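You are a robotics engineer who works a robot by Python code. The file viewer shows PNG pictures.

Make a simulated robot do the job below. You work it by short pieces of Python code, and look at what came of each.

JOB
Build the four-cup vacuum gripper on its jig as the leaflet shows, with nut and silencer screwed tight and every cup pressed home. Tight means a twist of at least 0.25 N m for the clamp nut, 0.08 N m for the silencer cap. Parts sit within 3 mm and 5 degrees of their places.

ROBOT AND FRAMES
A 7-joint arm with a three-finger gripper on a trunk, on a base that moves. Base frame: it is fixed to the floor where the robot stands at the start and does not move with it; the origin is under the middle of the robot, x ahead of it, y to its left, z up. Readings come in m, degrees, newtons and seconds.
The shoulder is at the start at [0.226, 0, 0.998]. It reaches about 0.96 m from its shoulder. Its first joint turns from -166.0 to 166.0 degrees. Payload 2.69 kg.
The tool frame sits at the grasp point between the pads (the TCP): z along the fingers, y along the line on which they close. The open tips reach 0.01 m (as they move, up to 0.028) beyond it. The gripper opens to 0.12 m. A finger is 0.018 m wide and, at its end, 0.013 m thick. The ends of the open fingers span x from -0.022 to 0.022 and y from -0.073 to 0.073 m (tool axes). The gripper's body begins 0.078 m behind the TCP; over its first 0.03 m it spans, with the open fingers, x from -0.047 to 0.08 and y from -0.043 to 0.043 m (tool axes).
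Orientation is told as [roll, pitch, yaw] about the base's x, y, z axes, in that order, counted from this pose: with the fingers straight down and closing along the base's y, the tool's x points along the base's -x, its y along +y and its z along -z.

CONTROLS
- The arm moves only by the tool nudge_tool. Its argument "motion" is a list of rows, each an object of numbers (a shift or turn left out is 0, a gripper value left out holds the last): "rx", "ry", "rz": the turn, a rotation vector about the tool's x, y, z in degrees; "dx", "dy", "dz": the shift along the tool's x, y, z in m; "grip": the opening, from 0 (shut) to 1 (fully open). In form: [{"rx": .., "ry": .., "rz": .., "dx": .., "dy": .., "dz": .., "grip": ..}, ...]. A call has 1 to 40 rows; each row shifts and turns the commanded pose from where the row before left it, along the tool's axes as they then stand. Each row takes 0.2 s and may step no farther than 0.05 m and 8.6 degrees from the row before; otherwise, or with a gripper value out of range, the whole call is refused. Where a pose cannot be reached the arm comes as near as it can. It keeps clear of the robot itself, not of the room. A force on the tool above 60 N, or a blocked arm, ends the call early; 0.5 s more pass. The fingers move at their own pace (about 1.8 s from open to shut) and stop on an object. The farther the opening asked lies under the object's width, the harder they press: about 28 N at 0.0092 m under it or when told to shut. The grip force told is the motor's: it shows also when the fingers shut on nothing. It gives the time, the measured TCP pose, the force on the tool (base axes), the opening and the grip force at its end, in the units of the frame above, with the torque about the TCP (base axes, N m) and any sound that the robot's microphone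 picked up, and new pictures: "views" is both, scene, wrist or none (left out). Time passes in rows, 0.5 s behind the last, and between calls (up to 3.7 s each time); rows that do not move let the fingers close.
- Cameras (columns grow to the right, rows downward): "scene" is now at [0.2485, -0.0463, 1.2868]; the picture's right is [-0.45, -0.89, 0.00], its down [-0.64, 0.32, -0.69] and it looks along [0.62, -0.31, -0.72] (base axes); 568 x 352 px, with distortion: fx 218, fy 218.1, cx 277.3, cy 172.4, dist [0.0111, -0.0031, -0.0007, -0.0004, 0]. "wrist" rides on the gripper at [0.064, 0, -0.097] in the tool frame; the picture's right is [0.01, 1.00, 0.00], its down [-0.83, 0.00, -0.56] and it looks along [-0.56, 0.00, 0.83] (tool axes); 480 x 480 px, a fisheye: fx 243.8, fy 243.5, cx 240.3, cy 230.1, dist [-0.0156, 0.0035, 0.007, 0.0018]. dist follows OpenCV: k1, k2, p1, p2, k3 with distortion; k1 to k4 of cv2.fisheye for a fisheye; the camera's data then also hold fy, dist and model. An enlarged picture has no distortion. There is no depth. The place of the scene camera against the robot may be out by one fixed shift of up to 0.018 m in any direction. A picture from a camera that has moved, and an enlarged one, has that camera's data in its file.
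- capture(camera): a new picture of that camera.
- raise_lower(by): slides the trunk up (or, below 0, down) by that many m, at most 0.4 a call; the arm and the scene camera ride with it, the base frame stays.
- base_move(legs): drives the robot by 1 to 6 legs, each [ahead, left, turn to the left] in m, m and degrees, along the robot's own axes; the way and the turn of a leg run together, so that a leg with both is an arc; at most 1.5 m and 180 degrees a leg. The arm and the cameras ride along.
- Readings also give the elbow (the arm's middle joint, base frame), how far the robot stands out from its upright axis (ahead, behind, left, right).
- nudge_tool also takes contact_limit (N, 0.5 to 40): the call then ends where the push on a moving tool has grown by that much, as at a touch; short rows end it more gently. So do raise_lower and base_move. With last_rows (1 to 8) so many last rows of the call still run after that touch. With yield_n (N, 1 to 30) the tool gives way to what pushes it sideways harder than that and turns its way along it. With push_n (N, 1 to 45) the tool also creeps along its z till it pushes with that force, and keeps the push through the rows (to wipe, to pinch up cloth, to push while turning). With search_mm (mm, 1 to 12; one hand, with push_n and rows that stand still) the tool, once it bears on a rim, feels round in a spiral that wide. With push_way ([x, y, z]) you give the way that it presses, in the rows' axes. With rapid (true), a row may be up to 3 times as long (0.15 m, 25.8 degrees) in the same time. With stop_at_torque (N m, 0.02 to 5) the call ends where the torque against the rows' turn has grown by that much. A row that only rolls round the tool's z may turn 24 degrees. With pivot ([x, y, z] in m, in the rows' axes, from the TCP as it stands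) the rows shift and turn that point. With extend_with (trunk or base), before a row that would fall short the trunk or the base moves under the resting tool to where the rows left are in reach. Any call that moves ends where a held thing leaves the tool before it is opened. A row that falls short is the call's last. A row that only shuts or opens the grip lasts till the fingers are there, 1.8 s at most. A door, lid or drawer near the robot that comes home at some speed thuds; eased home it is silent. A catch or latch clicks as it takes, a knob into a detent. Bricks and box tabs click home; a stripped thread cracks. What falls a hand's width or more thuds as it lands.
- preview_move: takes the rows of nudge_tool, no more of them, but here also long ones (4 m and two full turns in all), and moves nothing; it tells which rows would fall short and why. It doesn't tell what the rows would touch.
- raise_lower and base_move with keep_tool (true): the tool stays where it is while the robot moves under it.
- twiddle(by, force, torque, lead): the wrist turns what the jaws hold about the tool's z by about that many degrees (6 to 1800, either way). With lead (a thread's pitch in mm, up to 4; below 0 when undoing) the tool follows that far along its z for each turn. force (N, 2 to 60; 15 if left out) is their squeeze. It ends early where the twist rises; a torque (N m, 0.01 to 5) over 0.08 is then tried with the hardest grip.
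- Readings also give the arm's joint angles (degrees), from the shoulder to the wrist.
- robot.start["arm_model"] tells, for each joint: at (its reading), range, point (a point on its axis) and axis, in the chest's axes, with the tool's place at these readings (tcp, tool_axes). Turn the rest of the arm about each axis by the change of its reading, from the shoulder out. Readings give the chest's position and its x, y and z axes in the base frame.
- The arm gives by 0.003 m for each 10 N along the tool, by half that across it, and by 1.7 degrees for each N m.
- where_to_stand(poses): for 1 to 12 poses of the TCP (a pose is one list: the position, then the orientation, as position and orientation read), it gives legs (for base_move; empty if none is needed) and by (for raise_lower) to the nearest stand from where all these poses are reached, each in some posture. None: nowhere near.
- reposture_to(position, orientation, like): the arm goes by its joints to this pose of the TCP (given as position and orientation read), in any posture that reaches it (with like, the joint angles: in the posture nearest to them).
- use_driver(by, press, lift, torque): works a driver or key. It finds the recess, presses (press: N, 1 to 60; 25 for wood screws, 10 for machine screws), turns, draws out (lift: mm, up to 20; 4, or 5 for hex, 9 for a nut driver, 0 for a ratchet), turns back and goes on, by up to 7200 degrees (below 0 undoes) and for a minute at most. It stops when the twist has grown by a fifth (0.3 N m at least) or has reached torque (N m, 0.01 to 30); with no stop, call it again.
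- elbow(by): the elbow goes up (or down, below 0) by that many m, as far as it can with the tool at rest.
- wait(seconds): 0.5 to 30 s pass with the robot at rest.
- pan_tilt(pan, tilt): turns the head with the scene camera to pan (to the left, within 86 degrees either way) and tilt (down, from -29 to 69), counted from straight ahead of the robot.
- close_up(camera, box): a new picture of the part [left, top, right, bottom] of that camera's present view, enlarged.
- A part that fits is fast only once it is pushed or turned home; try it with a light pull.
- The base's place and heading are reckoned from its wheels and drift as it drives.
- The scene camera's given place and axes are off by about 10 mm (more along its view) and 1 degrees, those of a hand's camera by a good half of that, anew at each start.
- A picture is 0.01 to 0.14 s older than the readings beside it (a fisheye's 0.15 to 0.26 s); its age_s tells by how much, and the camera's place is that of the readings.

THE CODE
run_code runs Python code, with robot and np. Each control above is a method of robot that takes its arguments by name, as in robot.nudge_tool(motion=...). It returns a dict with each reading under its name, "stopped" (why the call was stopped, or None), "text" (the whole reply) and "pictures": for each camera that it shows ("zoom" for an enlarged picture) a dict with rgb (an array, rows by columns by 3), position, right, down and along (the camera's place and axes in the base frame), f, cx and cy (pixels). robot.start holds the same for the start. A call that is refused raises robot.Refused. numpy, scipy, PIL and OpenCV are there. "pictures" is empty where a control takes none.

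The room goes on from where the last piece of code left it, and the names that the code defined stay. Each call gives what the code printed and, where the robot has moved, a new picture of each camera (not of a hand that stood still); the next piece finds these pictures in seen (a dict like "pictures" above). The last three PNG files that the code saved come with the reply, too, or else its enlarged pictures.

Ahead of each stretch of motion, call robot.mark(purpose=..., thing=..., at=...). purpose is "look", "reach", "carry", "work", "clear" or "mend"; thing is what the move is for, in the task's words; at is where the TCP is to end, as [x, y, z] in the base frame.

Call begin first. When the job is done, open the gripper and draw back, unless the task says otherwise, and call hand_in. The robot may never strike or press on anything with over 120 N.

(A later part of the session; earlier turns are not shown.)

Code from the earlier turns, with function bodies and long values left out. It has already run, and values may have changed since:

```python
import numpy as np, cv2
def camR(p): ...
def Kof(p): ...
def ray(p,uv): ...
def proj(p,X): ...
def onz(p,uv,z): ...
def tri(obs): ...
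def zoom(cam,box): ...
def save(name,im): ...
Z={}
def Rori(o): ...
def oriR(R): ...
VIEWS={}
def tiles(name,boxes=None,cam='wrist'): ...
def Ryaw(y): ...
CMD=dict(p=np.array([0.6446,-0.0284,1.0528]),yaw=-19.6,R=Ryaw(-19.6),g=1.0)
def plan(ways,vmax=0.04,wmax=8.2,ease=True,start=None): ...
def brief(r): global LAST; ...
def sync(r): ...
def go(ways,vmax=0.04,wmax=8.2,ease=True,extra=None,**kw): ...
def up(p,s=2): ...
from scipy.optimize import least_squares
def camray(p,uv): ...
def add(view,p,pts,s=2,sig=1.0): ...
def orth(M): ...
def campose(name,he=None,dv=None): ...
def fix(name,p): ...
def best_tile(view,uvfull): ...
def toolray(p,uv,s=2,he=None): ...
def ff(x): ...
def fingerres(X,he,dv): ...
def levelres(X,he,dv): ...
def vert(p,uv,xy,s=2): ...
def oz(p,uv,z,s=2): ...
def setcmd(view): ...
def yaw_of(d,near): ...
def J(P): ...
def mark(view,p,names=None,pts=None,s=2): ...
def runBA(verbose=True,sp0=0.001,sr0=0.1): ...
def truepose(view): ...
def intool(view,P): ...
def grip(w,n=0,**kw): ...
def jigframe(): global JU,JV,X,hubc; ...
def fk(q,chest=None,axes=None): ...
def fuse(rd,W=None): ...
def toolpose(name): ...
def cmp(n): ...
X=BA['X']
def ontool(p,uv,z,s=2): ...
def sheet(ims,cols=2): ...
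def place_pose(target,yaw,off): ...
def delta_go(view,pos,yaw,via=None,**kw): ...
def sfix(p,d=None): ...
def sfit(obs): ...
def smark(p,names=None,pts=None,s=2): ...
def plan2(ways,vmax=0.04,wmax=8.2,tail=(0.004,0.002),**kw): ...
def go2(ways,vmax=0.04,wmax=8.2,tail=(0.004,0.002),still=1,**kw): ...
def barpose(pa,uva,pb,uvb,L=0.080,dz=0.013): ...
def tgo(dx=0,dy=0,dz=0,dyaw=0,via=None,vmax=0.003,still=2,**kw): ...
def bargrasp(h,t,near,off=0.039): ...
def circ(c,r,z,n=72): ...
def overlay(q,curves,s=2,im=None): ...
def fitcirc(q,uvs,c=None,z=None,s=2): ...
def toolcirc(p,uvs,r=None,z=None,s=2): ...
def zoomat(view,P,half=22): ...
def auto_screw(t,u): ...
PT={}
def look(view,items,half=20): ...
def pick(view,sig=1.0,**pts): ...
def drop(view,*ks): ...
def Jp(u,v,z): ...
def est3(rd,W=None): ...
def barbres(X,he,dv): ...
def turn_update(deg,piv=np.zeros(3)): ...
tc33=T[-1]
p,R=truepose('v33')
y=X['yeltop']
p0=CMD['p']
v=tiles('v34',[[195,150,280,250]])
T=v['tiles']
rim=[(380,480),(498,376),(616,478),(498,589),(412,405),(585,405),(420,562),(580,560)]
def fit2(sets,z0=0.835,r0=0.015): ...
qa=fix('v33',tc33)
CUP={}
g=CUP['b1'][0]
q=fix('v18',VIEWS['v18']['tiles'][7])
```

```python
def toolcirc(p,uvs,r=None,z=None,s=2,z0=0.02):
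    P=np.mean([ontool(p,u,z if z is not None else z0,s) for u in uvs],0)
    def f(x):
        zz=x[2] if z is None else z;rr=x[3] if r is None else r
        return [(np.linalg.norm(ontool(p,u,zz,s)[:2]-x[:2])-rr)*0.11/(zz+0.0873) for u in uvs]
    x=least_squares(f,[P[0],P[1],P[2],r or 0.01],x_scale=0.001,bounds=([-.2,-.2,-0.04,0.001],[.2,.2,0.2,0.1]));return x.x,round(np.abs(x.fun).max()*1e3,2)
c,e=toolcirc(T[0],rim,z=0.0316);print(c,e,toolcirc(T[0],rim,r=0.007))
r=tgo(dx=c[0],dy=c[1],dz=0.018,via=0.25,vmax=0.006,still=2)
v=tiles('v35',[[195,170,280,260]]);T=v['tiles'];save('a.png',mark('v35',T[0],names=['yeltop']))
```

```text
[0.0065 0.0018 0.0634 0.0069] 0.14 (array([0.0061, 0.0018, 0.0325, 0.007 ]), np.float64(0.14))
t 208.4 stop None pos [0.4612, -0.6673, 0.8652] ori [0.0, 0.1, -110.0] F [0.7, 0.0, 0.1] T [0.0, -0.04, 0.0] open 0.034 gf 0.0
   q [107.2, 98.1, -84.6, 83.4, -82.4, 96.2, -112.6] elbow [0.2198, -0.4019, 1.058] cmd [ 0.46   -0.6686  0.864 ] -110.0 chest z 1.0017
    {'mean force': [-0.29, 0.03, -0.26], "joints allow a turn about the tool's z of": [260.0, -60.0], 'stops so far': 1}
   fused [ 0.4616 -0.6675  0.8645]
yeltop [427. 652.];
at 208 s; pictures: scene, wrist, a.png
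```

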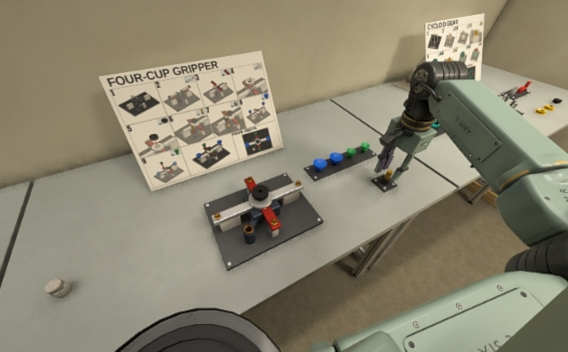

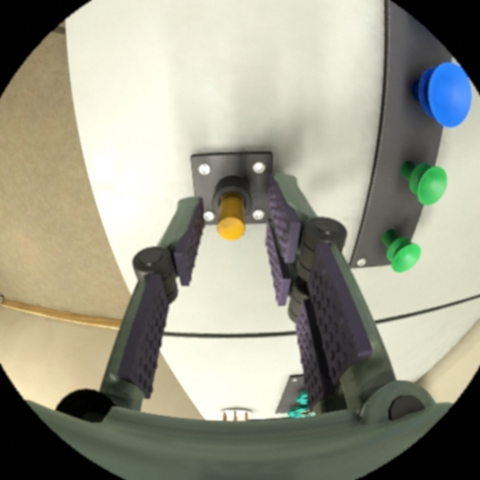

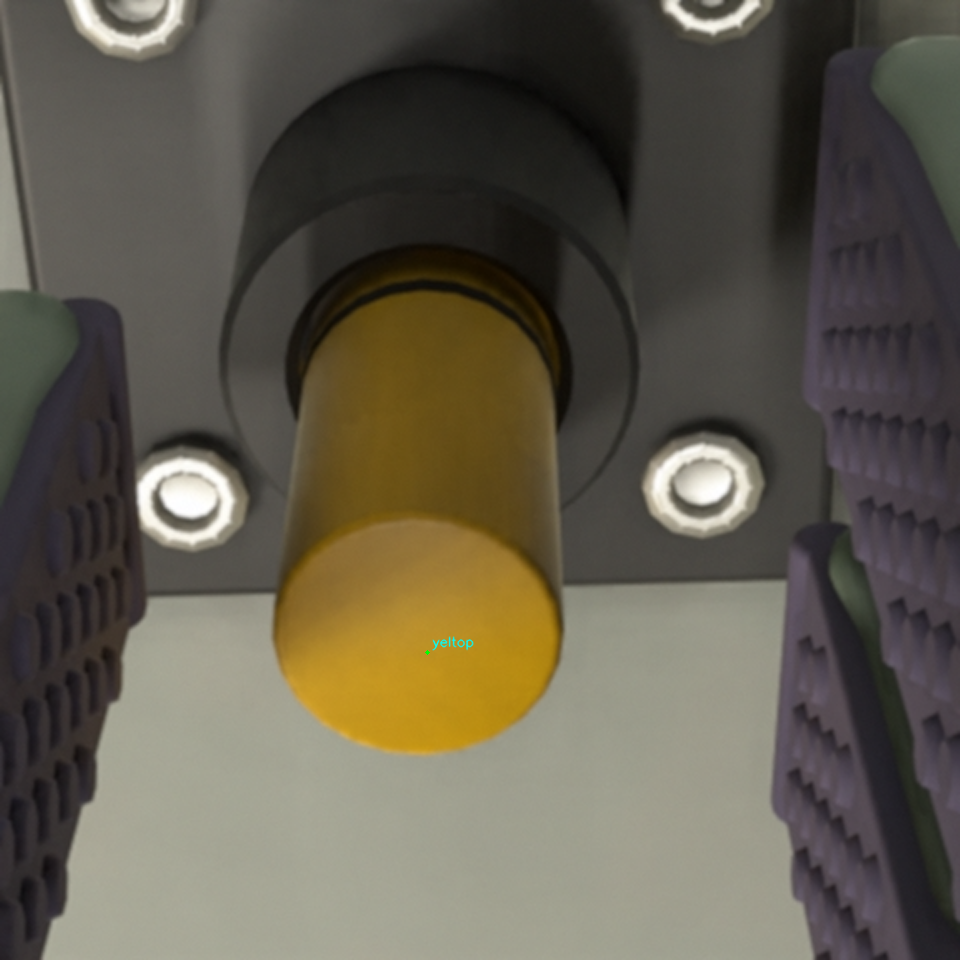

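```python
rim=[(273,628),(420,514),(563,628),(419,755),(312,548),(528,548),(320,718),(520,718)]
c,e=toolcirc(T[0],rim,z=0.0145);print(c,e,toolcirc(T[0],rim,r=0.0069))
d=CMD['R']@np.array([c[0]-0.0003,c[1]+0.0003,0]);rows,end=plan([(CMD['p']+d,CMD['yaw'],0.022/0.12)],0.002,8.2,False)
r=robot.nudge_tool(motion=rows+[dict(grip=0.0),{}]);CMD.update(end);CMD['g']=0;brief(r)
v=tiles('v36',[[195,170,280,260]]);T=v['tiles'];save('a.png',mark('v36',T[0],names=['yeltop']))
```

```text
[-0.0021 -0.0022  0.0145  0.007 ] 0.22 (array([-0.0016, -0.0021,  0.0138,  0.0069]), np.float64(0.22))
t 209.7 stop None pos [0.4575, -0.6703, 0.8644] ori [0.0, 0.1, -110.1] F [0.3, -0.1, 0.1] T [-0.01, 0.01, -0.04] open 0.0126 gf 28.2
   q [107.3, 98.1, -84.7, 82.9, -82.5, 96.3, -113.2] elbow [0.2198, -0.4019, 1.058] cmd [ 0.4574 -0.6703  0.864 ] -110.0 chest z 1.0017
    {'mean force': [0.21, 0.48, -0.19], "joints allow a turn about the tool's z of": [260.0, -50.0], 'stops so far': 1}
yeltop [480. 587.];
at 210 s; pictures: scene, wrist, a.png
```

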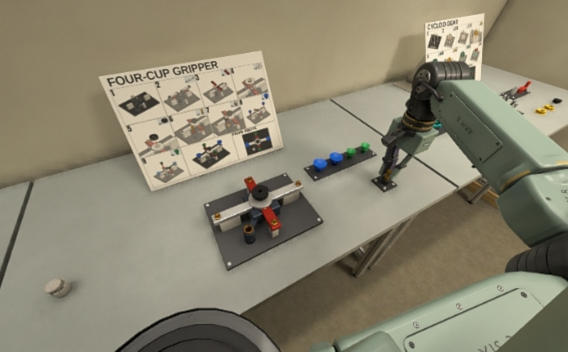

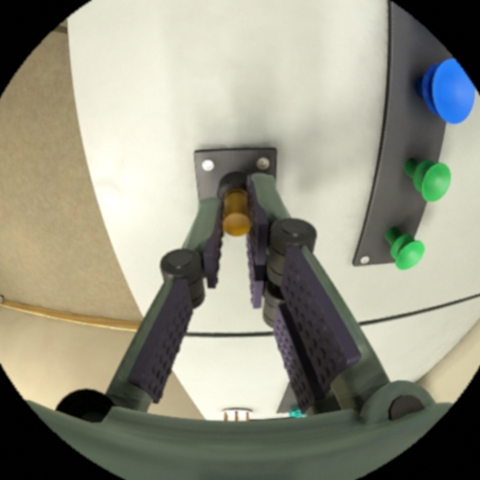

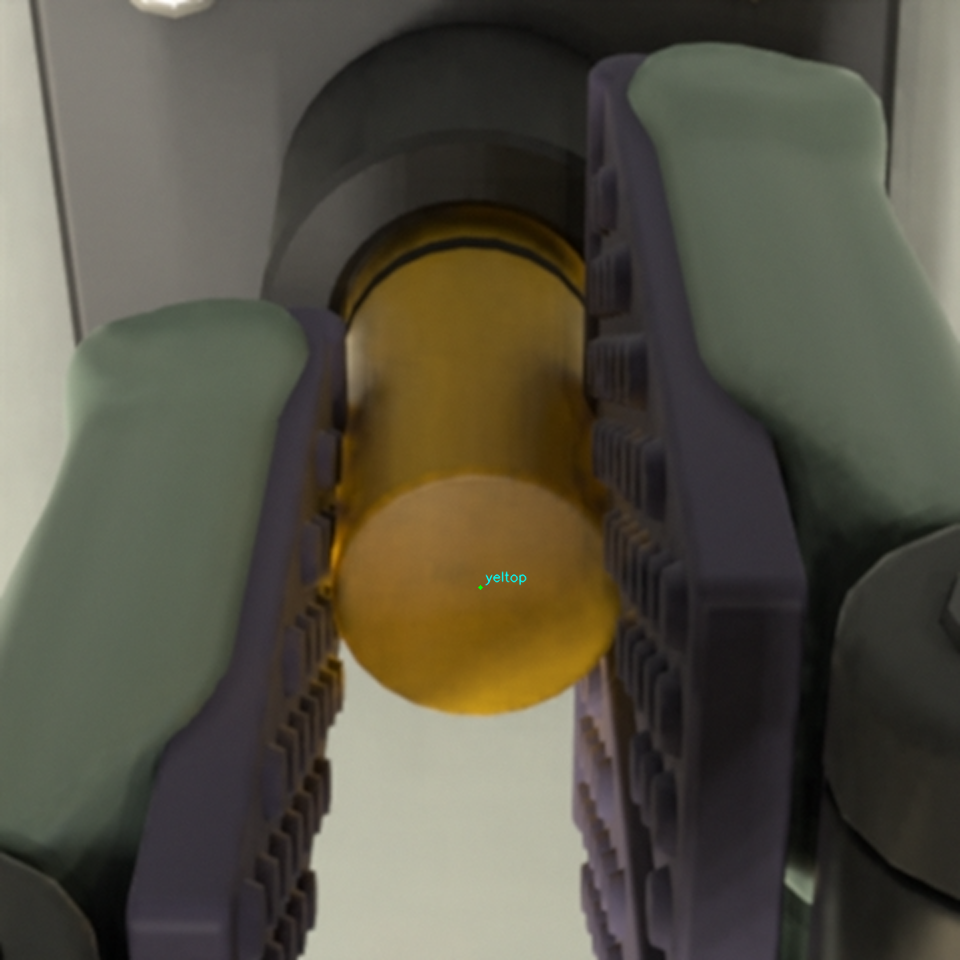

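```python
rim=[(332,592),(478,473),(620,595),(476,716),(375,505),(582,510),(375,680),(578,682)]
cC,e=toolcirc(T[0],rim,r=0.0069);print(cC,e)
tb=X['tube'];yT=-110;t=place_pose([tb[0],tb[1],0.8615],yT,[cC[0],cC[1],0.059]);p0=CMD['p']
robot.mark(purpose='carry',thing='ejector cartridge into its tube',at=[float(tb[0]),float(tb[1]),0.887])
st=dict(CMD);st['p']=p0+[0,0,0.022]
w=[((p0[0],p0[1],0.91),CMD['yaw'],None),((0.51,-0.53,0.948),yT,None),((t[0],t[1],0.948),yT,None),(t+[0,0,0.0095],yT,None)]
rows,end=plan(w,start=st);rows=[dict(dz=-0.004),dict(dz=-0.008),dict(dz=-0.010)]+rows+[dict(dz=0.005),dict(dz=0.003),dict(dz=0.0015),{}];end['p']=t
pv=robot.preview_move(motion=rows)['text'];print(pv)
if 'every row is in reach' in pv:
    r=robot.nudge_tool(motion=rows);CMD.update(end);brief(r)
    v=tiles('v37',[[190,140,285,260]]);T=v['tiles'];save('b.png',mark('v37',T[0],names=['tube']))
    save('a.png',look('v37',dict(scFL=None,scFR=None,scBL=None,scBR=None,barbF=None,barbB=None,barbL=None,barbR=None)))
    Z['s37']=zoom('scene',[215,190,285,250]);save('c.png',up(Z['s37']))
```

```text
[-0.0003  0.0006  0.0151  0.0069] 0.08
every row is in reach
t 214.1 stop None pos [0.6022, -0.2796, 0.9223] ori [0.0, 0.1, -110.1] F [-0.5, -0.3, 0.4] T [-0.04, 0.02, -0.04] open 0.0126 gf 27.6
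   q [101.1, 108.1, -64.1, 140.5, -58.7, 91.3, -45.5] elbow [0.266, -0.4026, 1.1322] cmd [ 0.6029 -0.2792  0.9205] -110.0 chest z 1.0035
    {"joints allow a turn about the tool's z of": [10.0, -140.0], 'stops so far': 1}
tube [487. 386.]; 
scFL [160. 160.]; scFR [480. 160.]; scBL [800. 160.]; scBR [160. 480.]; barbF [480. 480.]; barbB [800. 480.]; barbL [160. 800.]; barbR [480. 800.];
at 214 s; pictures: scene, wrist, b.png, a.png, c.png
```

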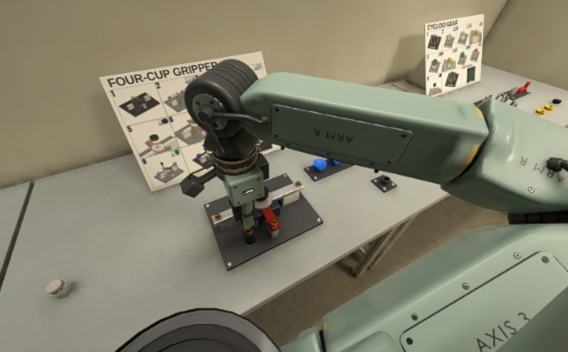

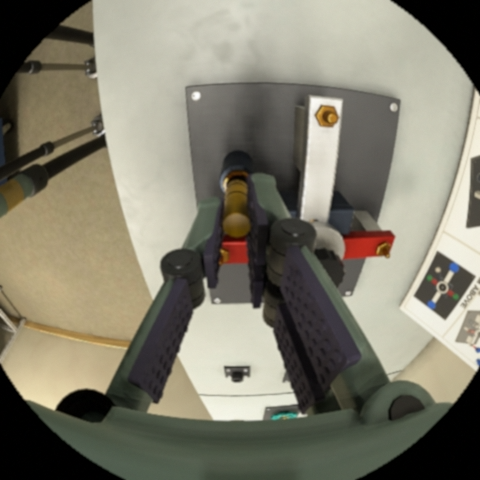

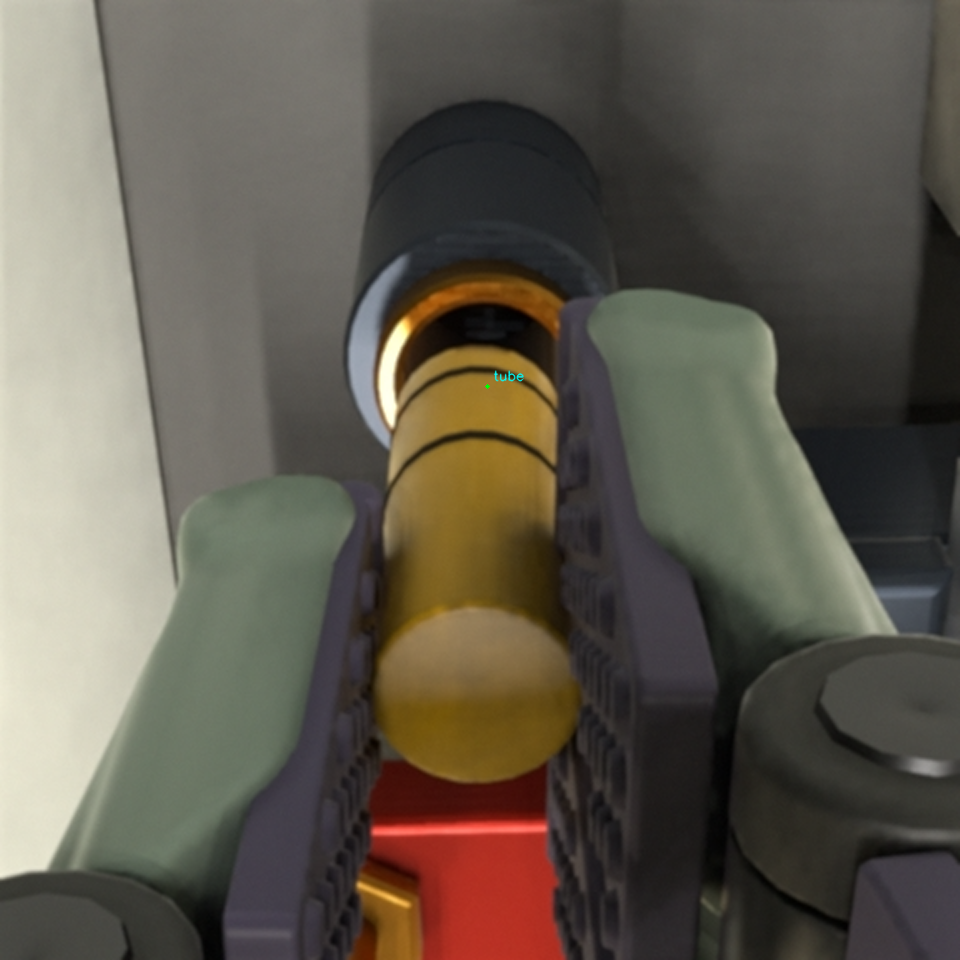

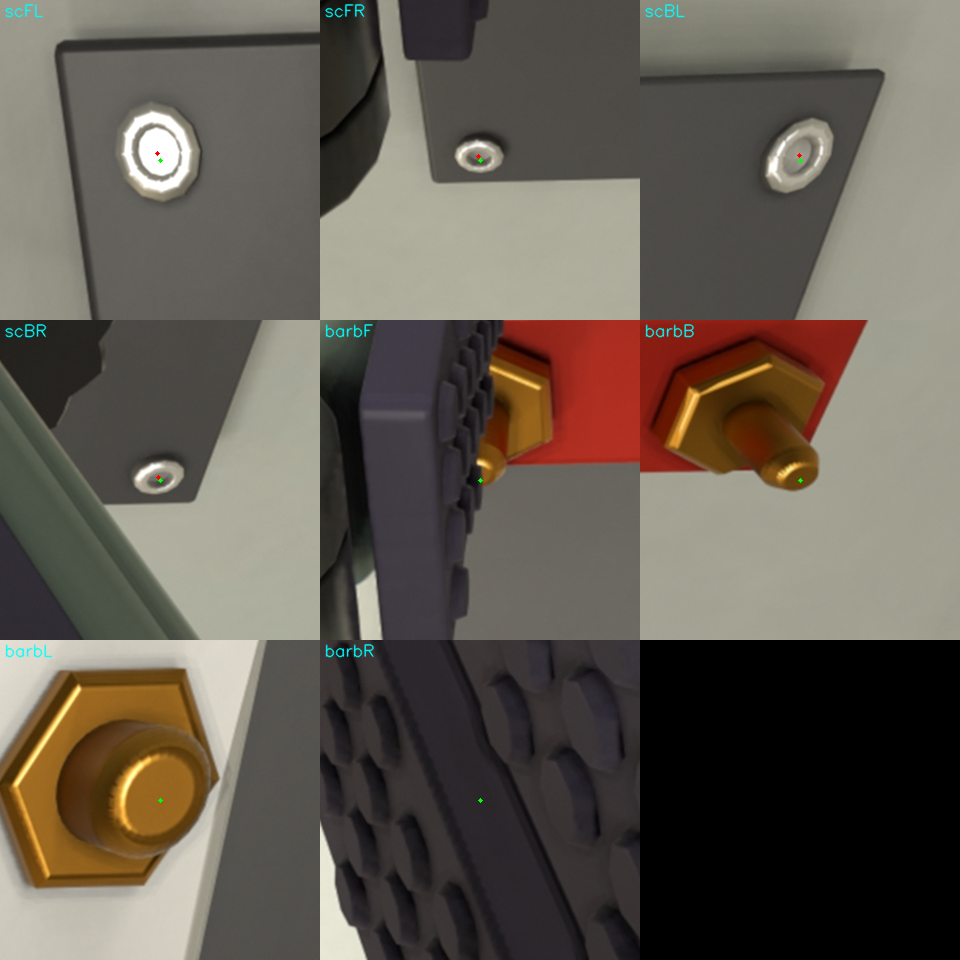

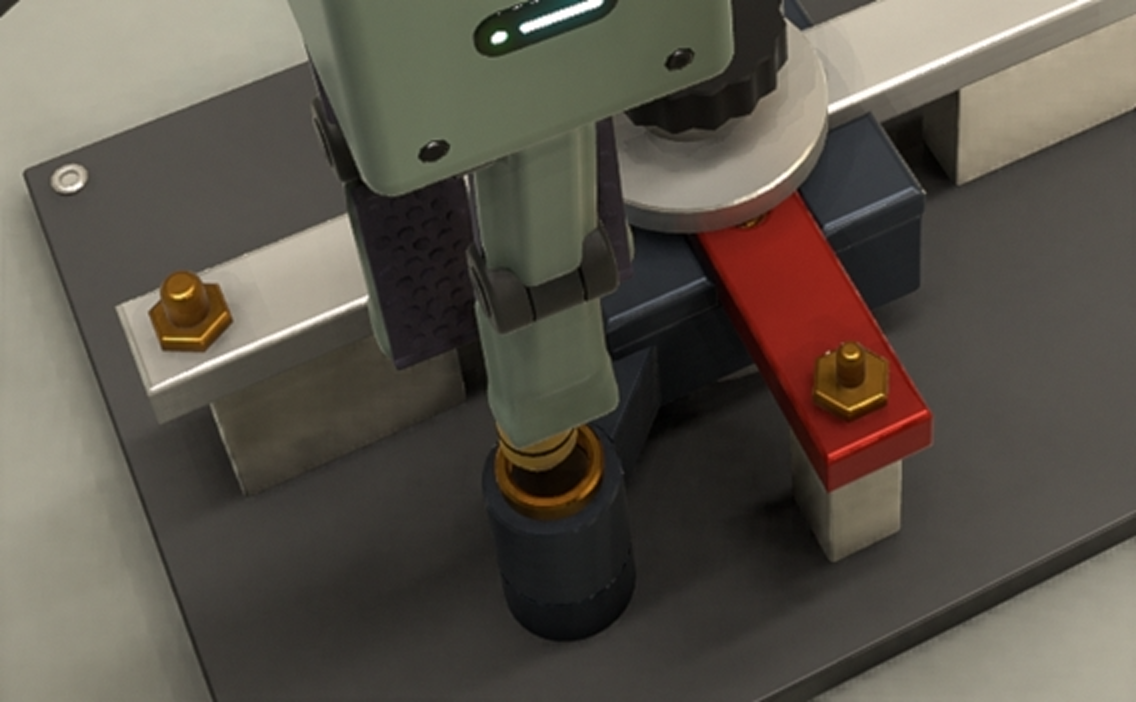

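```python
pick('v37',barbB=(795,476),barbL=(160,794))
runBA(['tube'],sp0=0.0006,sr0=0.07);jigframe();cmp('v37')
print('tube',intool('v37',X['tube']))
print('top',toolcirc(T[0],[(376,690),(478,607),(581,692),(477,782),(405,632),(552,635),(405,752),(550,754)],r=0.0069))
for nm,us in dict(o1=[(387,497),(410,460),(440,441),(476,434),(515,441),(555,468)],o2=[(398,415),(420,388),(450,373),(478,369),(515,376),(555,408)],tip=[(408,380),(440,354),(478,345),(520,355),(550,380)]).items():
    def f(x): return [(np.linalg.norm(ontool(T[0],u,x[1])[:2]-[-0.0002,x[0]])-x[2]) for u in us]
    s=least_squares(f,[0.0006,0.05,0.007],x_scale=0.001);print(nm,s.x,np.abs(s.fun).max())
    print('   fixed r',toolcirc(T[0],us,r=0.007,z0=0.05))
```

```text
rms 0.54 he mm [-1.45  1.18  9.92] +- [0.17 0.15 0.5 ] deg [-0.397  0.643  0.016] +- [0.028 0.031 0.048]
  v25 [-0.03 -0.06 -0.02] [ 0.032 -0.071  0.01 ]
  v28 [-0.05  0.1   0.24] [ 0.051 -0.018  0.025]
  v29 [-0.15 -0.35 -0.71] [ 0.038 -0.066 -0.004]
  v30 [-0.4   0.18 -1.46] [ 0.064  0.02  -0.164]
  v32 [-0.49  0.18  0.18] [ 0.033 -0.035  0.001]
  v33 [ 0.32  0.42 -0.41] [ 0.005 -0.016 -0.01 ]
  v34 [-0.14 -0.23  0.09] [ 0.001  0.005 -0.001]
  v37 [ 0.03 -0.37  0.09] [-0.063 -0.008  0.035]
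  outliers [('v32', 'barbR', [-3.5, 1.3])]
   tube [ 0.6034 -0.2796  0.8553] [0.2 0.2 0.6]
v37 [ 0.6023 -0.2795  0.9219] [   0.03    0.08 -110.08] (array([-0.1, -0.1,  0.4]), array([ 0.03,  0.03, -0.02])) (array([ 0.1,  0.5, -0.2]), array([ 0.06,  0.01, -0.07])) (array([-0.3,  0.6, -0.3]), array([ 0.1 , -0.02,  0.01]))
tube [0.0002 0.001  0.0666]
top (array([-0.0024,  0.0006,  0.0181,  0.0069]), np.float64(0.15))
o1 [0.0006 0.0397 0.0073] 3.7249761708024395e-05
   fixed r (array([0.0025, 0.0006, 0.0345, 0.007 ]), np.float64(0.03))
o2 [0.0005 0.0521 0.0074] 3.4781000108632075e-05
   fixed r (array([ 0.051 ,  0.0005, -0.04  ,  0.007 ]), np.float64(1.99))
tip [0.0005 0.0575 0.0073] 1.610463985364692e-05
   fixed r (array([0.0022, 0.0006, 0.0522, 0.007 ]), np.float64(0.01))
at 214 s; pictures: none, as the robot has not moved
```

```python
r=tgo(dx=0.0004,dy=0.0005,dz=0.036,via=0.1,vmax=0.003,contact_limit=9,still=1)
v=tiles('v38',[[190,140,285,260]]);T=v['tiles'];save('b.png',mark('v38',T[0],names=['tube']))
Z['s37']=zoom('scene',[215,190,285,250]);save('c.png',up(Z['s37']));print(intool('v38',X['tube']))
```

```text
t 217.1 stop None pos [0.6031, -0.2797, 0.8866] ori [0.0, 0.0, -110.0] F [-0.3, 0.1, -0.5] T [-0.02, 0.02, -0.03] open 0.0126 gf 28.1
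   q [100.5, 106.3, -70.2, 143.3, -64.6, 88.2, -44.4] elbow [0.2641, -0.4076, 1.1187] cmd [ 0.6035 -0.279   0.8845] -110.0 chest z 1.0035
    {"joints allow a turn about the tool's z of": [30.0, -130.0], 'stops so far': 1}
   fused [ 0.6031 -0.2795  0.8853]
tube [475. 581.]; 
[-0.0001  0.0004  0.0301]
at 217 s; pictures: scene, wrist, b.png, c.png
```

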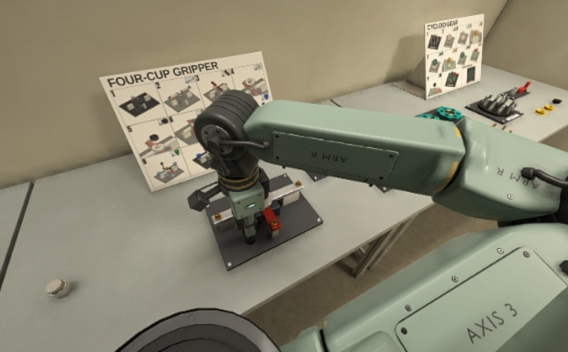

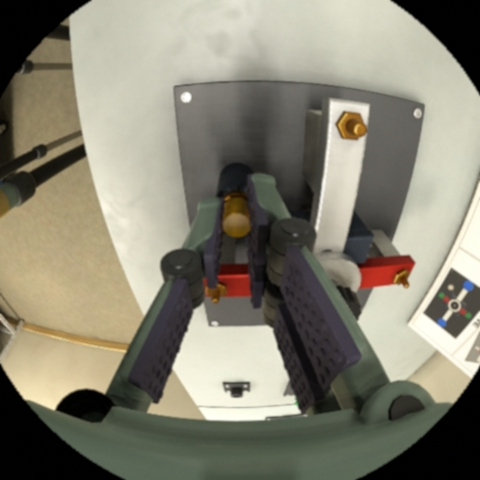

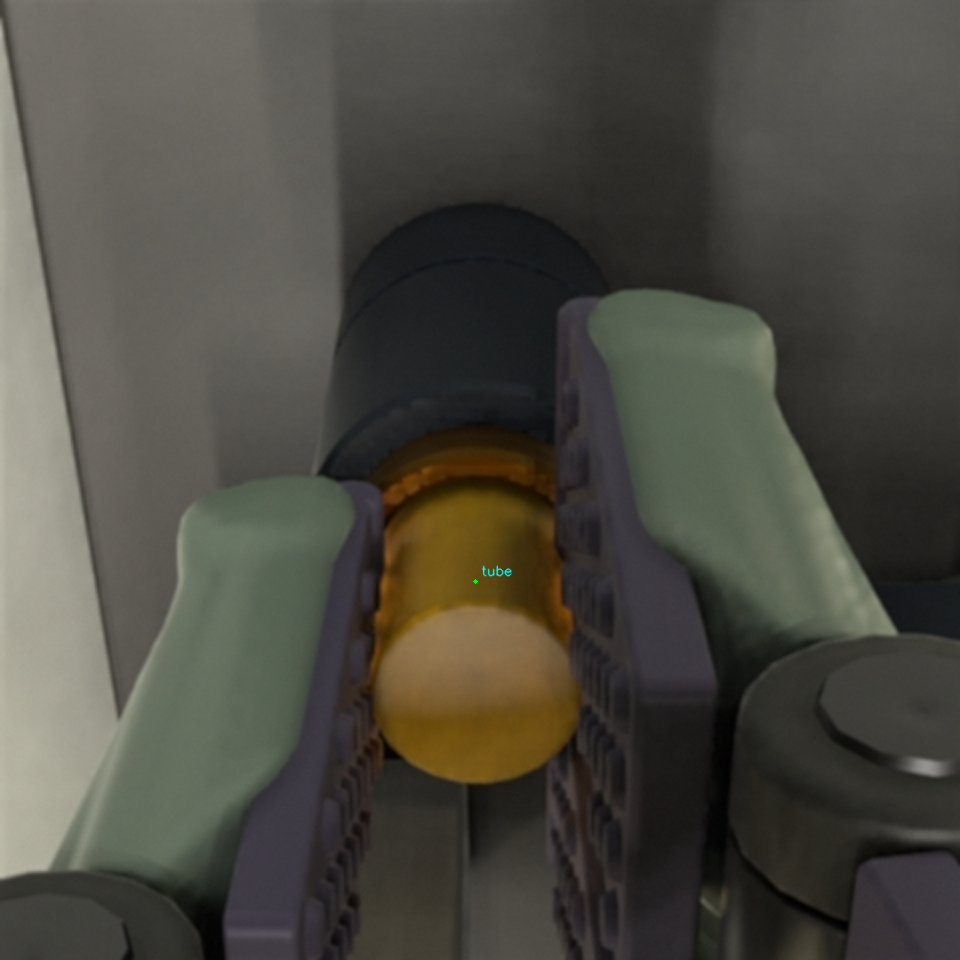

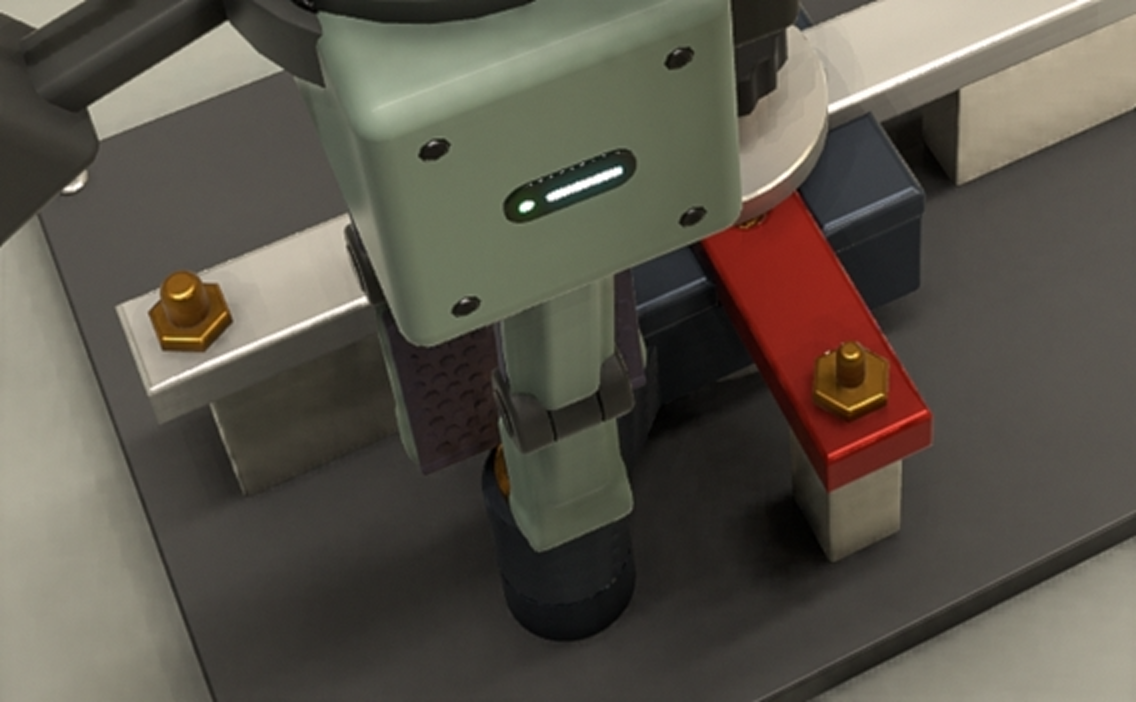

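```python
r=tgo(dz=0.005,vmax=0.001,contact_limit=8,still=1)
v=tiles('v39',[[190,140,285,260]]);T=v['tiles'];save('b.png',mark('v39',T[0],names=['tube']))
save('a.png',look('v39',dict(scFL=None,scFR=None,scBL=None,barbF=None,barbB=None,barbL=None)))
```

```text
t 218.7 stop stopped in row 5: the force on the tool changed by as much as was asked; the commanded pose now lies on the row's line, as far along as the tool got pos [0.6038, -0.2791, 0.8847] ori [0.0, 0.0, -110.1] F [-0.8, -0.8, 0.0] T [-0.02, 0.02, 0.0] open 0.0126 gf 28.2
   q [100.5, 106.3, -70.3, 143.3, -64.7, 88.2, -44.3] elbow [0.2633, -0.4074, 1.116] cmd [ 0.6035 -0.279   0.8844] -110.0 chest z 1.0034
    {"joints allow a turn about the tool's z of": [30.0, -130.0], 'stops so far': 1, 'stopped in row 5': "the force on the tool changed by as much as was asked; the commanded pose now lies on the row's line, as far along as the tool got"}
   fused [ 0.6033 -0.2795  0.8844]
tube [475. 582.]; 
scFL [160. 160.]; scFR [480. 160.]; scBL [800. 160.]; barbF [160. 480.]; barbB [480. 480.]; barbL [800. 480.];
at 219 s; pictures: scene, wrist, b.png, a.png
```

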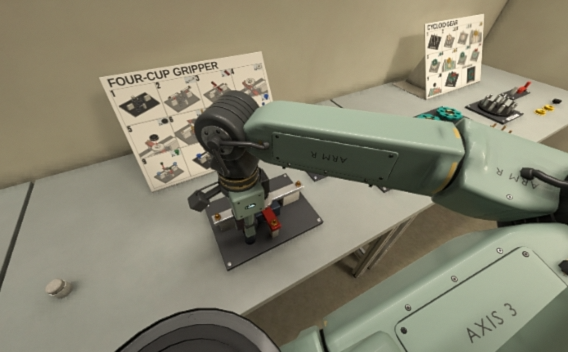

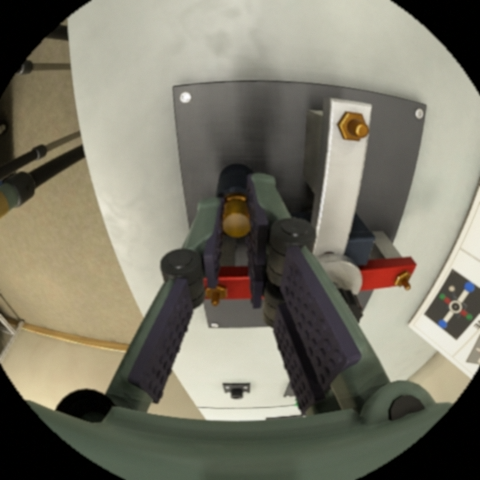

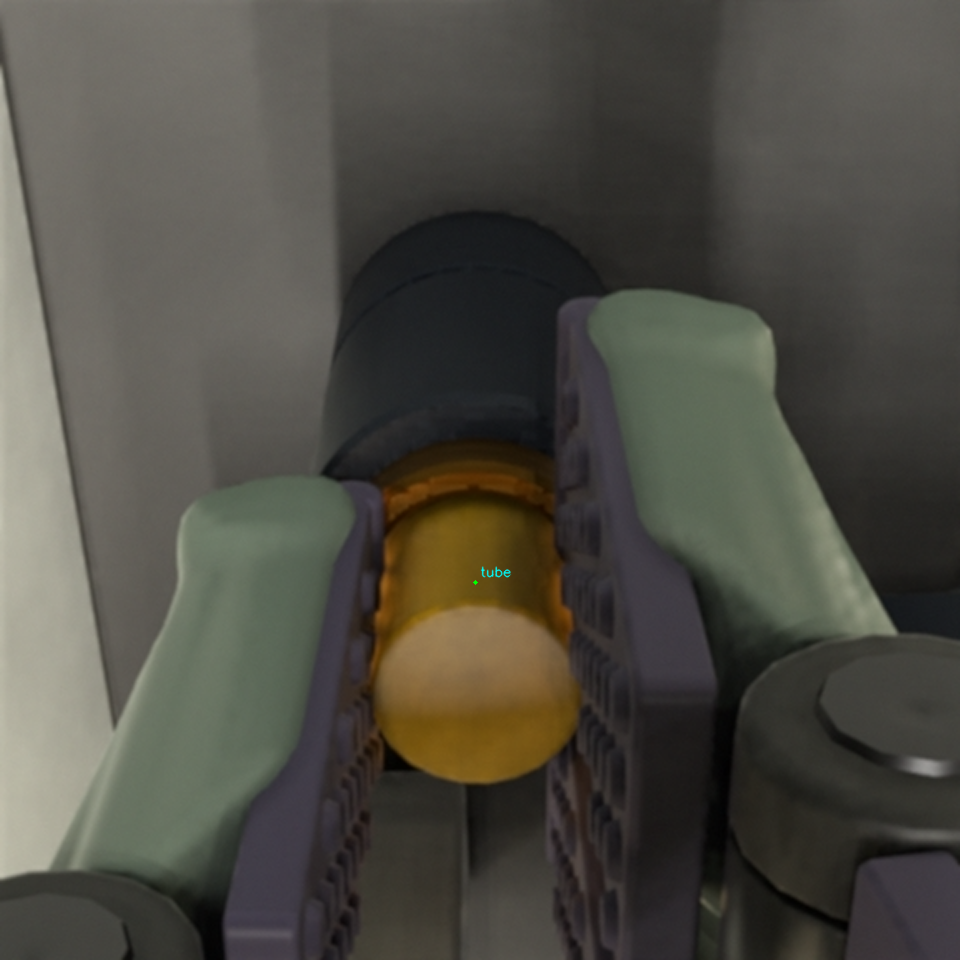

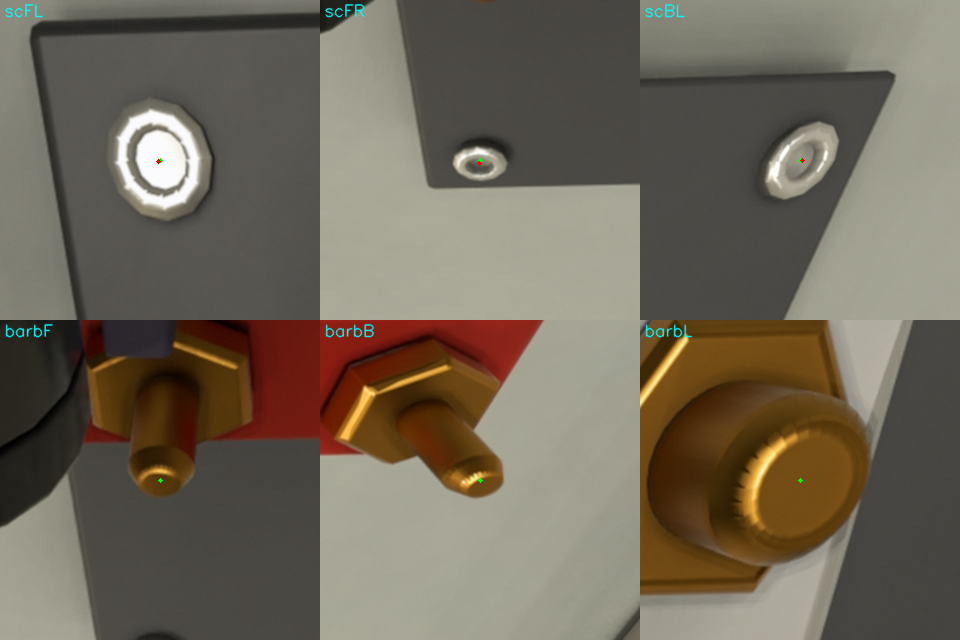

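```python
q=fix('v22',PT['v22']['tube']);tb=X['tube']
us=[(358,420),(385,455),(393,500),(380,560),(345,610),(305,640)]
for z in (0.821,0.823,0.825,0.827,0.829): print(z,[round(np.linalg.norm(oz(q,u,z)[:2]-tb[:2])*1e3,1) for u in us])
for back,fw in ((96,180),(96,240),(110,150)):
    rows=[dict(dz=-0.01),dict(rz=-back/2),dict(rz=-back/2)]+[dict(rz=15)]*(fw//15)
    print(back,fw,robot.preview_move(motion=rows)['text'])
```

```text
0.821 [np.float64(7.5), np.float64(8.4), np.float64(8.9), np.float64(9.1), np.float64(8.9), np.float64(8.6)]
0.823 [np.float64(7.1), np.float64(7.8), np.float64(8.2), np.float64(8.5), np.float64(8.3), np.float64(8.1)]
0.825 [np.float64(6.6), np.float64(7.2), np.float64(7.6), np.float64(7.8), np.float64(7.7), np.float64(7.7)]
0.827 [np.float64(6.2), np.float64(6.7), np.float64(6.9), np.float64(7.1), np.float64(7.2), np.float64(7.3)]
0.829 [np.float64(5.9), np.float64(6.1), np.float64(6.2), np.float64(6.4), np.float64(6.6), np.float64(6.9)]
96 180 every row is in reach
96 240 every row is in reach
110 150 every row is in reach
at 219 s; pictures: scene, wrist
```

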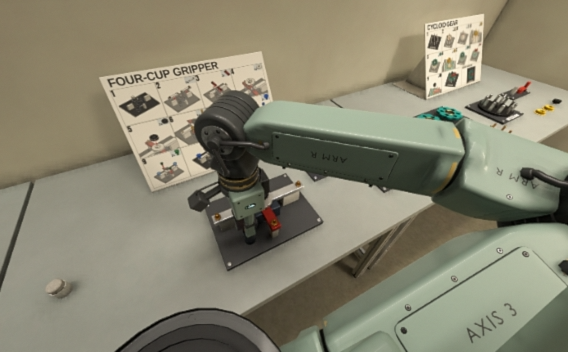

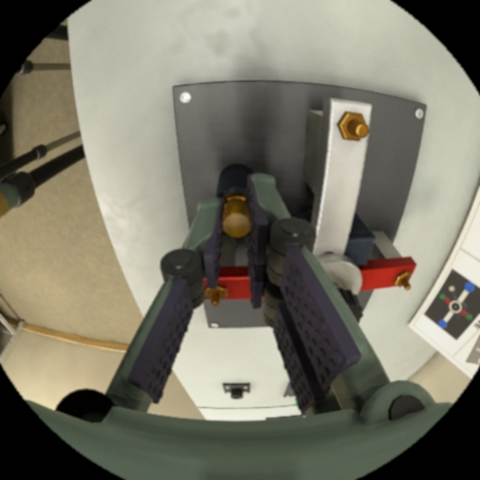

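```python
import inspect
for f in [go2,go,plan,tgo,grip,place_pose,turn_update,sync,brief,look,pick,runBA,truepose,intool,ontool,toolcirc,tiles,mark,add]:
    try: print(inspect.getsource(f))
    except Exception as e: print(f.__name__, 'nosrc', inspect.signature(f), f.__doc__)
print(CMD)
print({k:np.round(v,4) for k,v in X.items()})
print(CUP)
```

```text
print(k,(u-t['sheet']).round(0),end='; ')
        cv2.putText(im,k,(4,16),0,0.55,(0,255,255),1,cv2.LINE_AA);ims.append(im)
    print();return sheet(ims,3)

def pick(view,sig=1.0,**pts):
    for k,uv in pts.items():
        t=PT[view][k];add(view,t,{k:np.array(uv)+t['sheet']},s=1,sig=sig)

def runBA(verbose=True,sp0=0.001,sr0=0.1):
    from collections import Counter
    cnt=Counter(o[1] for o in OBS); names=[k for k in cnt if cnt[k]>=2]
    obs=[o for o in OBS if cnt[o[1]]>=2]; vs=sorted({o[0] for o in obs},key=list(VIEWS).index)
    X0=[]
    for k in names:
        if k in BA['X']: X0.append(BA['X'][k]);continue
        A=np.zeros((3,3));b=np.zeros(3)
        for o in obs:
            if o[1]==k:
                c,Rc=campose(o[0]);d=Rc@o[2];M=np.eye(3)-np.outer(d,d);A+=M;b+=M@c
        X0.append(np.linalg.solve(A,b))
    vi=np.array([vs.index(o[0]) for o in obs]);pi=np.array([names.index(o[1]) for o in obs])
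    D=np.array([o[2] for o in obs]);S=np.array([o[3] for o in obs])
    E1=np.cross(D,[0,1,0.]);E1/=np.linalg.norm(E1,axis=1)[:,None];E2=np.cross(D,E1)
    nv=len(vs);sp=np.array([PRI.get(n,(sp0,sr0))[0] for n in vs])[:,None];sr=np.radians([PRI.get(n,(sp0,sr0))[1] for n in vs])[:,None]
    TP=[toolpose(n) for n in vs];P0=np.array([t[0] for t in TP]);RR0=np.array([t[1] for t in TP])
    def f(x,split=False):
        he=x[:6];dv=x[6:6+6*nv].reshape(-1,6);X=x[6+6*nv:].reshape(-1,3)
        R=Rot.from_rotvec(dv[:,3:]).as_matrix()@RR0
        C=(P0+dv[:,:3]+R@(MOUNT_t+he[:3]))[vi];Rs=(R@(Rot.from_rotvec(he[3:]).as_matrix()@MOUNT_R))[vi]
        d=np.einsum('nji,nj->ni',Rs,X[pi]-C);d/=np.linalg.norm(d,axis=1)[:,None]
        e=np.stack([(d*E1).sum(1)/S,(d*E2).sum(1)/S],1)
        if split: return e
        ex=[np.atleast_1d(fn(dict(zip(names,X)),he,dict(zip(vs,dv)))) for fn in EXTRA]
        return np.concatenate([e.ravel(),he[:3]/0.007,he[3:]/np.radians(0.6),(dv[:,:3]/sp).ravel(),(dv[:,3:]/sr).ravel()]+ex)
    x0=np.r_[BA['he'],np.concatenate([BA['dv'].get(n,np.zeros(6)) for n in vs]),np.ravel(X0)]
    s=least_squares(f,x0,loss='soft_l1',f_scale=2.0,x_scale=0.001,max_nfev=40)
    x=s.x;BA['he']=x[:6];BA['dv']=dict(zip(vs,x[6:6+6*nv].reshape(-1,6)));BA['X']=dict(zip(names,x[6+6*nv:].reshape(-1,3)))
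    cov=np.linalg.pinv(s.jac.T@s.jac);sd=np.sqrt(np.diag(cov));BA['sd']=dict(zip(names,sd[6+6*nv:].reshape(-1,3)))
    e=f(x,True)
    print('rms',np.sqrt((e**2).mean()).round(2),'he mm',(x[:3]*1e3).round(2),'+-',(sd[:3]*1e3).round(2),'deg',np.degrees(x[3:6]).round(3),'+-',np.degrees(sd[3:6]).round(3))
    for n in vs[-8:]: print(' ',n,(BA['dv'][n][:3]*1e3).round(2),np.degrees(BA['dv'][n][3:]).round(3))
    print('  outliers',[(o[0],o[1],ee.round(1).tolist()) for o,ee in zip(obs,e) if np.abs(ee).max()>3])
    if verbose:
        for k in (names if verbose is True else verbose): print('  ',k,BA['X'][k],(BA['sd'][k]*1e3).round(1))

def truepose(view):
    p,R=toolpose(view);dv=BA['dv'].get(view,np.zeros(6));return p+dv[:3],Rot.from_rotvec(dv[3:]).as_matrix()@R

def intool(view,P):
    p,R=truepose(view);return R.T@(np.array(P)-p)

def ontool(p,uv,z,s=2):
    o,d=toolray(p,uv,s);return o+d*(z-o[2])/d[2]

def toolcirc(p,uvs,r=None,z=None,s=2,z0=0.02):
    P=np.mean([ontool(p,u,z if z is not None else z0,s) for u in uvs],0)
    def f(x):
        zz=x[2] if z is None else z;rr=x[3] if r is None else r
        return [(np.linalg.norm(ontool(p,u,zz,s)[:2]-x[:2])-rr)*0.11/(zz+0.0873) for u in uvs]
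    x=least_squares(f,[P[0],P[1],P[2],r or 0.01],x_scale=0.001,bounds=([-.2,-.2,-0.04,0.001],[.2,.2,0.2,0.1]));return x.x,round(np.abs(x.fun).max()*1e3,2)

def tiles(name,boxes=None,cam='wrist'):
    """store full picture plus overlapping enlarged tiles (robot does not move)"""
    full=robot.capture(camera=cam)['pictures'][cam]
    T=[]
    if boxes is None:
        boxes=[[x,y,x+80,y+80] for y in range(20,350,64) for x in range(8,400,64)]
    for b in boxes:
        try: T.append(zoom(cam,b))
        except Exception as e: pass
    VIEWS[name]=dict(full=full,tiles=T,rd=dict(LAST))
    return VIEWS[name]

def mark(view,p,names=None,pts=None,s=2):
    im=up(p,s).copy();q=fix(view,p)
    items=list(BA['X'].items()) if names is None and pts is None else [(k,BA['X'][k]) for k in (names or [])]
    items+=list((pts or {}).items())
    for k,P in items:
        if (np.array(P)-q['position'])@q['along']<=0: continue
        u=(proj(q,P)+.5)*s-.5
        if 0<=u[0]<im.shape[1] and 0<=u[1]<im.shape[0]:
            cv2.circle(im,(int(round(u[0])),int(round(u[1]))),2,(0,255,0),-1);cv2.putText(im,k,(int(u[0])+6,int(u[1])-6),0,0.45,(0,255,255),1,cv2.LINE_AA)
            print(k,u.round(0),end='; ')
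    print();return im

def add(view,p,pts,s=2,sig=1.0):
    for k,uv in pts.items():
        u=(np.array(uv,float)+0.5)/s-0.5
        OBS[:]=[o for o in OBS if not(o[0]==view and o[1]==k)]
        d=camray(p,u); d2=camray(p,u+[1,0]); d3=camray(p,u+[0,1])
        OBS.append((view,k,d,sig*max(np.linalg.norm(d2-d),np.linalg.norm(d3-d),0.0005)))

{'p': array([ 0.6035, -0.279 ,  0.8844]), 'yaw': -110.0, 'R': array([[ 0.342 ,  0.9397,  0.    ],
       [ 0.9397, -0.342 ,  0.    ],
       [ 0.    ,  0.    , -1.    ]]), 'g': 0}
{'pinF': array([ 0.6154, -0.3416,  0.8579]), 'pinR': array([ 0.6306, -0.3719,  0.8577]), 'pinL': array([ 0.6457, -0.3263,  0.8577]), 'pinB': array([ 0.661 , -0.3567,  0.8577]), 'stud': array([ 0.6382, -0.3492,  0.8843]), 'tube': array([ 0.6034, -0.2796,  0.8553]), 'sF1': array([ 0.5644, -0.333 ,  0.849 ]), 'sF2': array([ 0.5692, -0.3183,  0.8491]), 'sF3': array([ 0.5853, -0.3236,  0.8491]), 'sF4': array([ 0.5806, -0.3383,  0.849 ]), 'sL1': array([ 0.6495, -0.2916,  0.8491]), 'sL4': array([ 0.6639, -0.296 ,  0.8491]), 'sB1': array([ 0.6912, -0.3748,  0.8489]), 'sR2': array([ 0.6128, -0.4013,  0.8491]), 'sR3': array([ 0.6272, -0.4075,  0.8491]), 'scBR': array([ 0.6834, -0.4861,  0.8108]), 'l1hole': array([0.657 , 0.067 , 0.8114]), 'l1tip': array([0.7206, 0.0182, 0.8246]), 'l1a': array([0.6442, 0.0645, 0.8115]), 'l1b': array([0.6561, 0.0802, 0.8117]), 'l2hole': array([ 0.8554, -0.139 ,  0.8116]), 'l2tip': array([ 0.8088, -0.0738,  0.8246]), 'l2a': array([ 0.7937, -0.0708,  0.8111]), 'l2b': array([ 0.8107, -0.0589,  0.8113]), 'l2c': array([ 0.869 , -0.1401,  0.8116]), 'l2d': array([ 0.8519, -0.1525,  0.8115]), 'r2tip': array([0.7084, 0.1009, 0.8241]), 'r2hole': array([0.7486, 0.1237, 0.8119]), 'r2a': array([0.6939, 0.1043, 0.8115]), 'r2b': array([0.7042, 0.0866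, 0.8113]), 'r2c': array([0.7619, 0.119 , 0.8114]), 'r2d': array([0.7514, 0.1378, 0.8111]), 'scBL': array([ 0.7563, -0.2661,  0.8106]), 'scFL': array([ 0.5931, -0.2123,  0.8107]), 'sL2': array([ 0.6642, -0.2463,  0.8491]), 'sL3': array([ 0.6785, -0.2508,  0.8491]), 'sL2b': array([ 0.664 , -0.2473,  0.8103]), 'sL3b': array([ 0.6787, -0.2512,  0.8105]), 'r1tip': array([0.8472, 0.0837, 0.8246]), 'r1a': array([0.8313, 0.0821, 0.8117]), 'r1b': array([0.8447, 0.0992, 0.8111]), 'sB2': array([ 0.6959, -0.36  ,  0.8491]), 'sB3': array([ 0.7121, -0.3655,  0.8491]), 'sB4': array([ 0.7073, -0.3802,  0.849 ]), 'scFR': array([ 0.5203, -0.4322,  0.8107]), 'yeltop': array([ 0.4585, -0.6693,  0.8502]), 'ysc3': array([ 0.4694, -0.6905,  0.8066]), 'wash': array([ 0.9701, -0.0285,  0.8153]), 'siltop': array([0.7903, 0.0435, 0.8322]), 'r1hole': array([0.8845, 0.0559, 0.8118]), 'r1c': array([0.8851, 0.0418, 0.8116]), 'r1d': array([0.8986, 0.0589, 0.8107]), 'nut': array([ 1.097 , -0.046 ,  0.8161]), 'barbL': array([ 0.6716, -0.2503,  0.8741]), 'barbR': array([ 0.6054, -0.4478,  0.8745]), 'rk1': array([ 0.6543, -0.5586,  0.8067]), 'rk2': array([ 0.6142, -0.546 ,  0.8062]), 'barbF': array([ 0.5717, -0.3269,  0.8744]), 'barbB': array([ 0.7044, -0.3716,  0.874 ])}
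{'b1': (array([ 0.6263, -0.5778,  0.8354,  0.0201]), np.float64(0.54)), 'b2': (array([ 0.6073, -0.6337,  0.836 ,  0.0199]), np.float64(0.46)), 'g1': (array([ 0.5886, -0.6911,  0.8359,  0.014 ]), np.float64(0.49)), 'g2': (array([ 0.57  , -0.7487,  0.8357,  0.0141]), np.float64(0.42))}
at 219 s; pictures: none, as the robot has not moved
```

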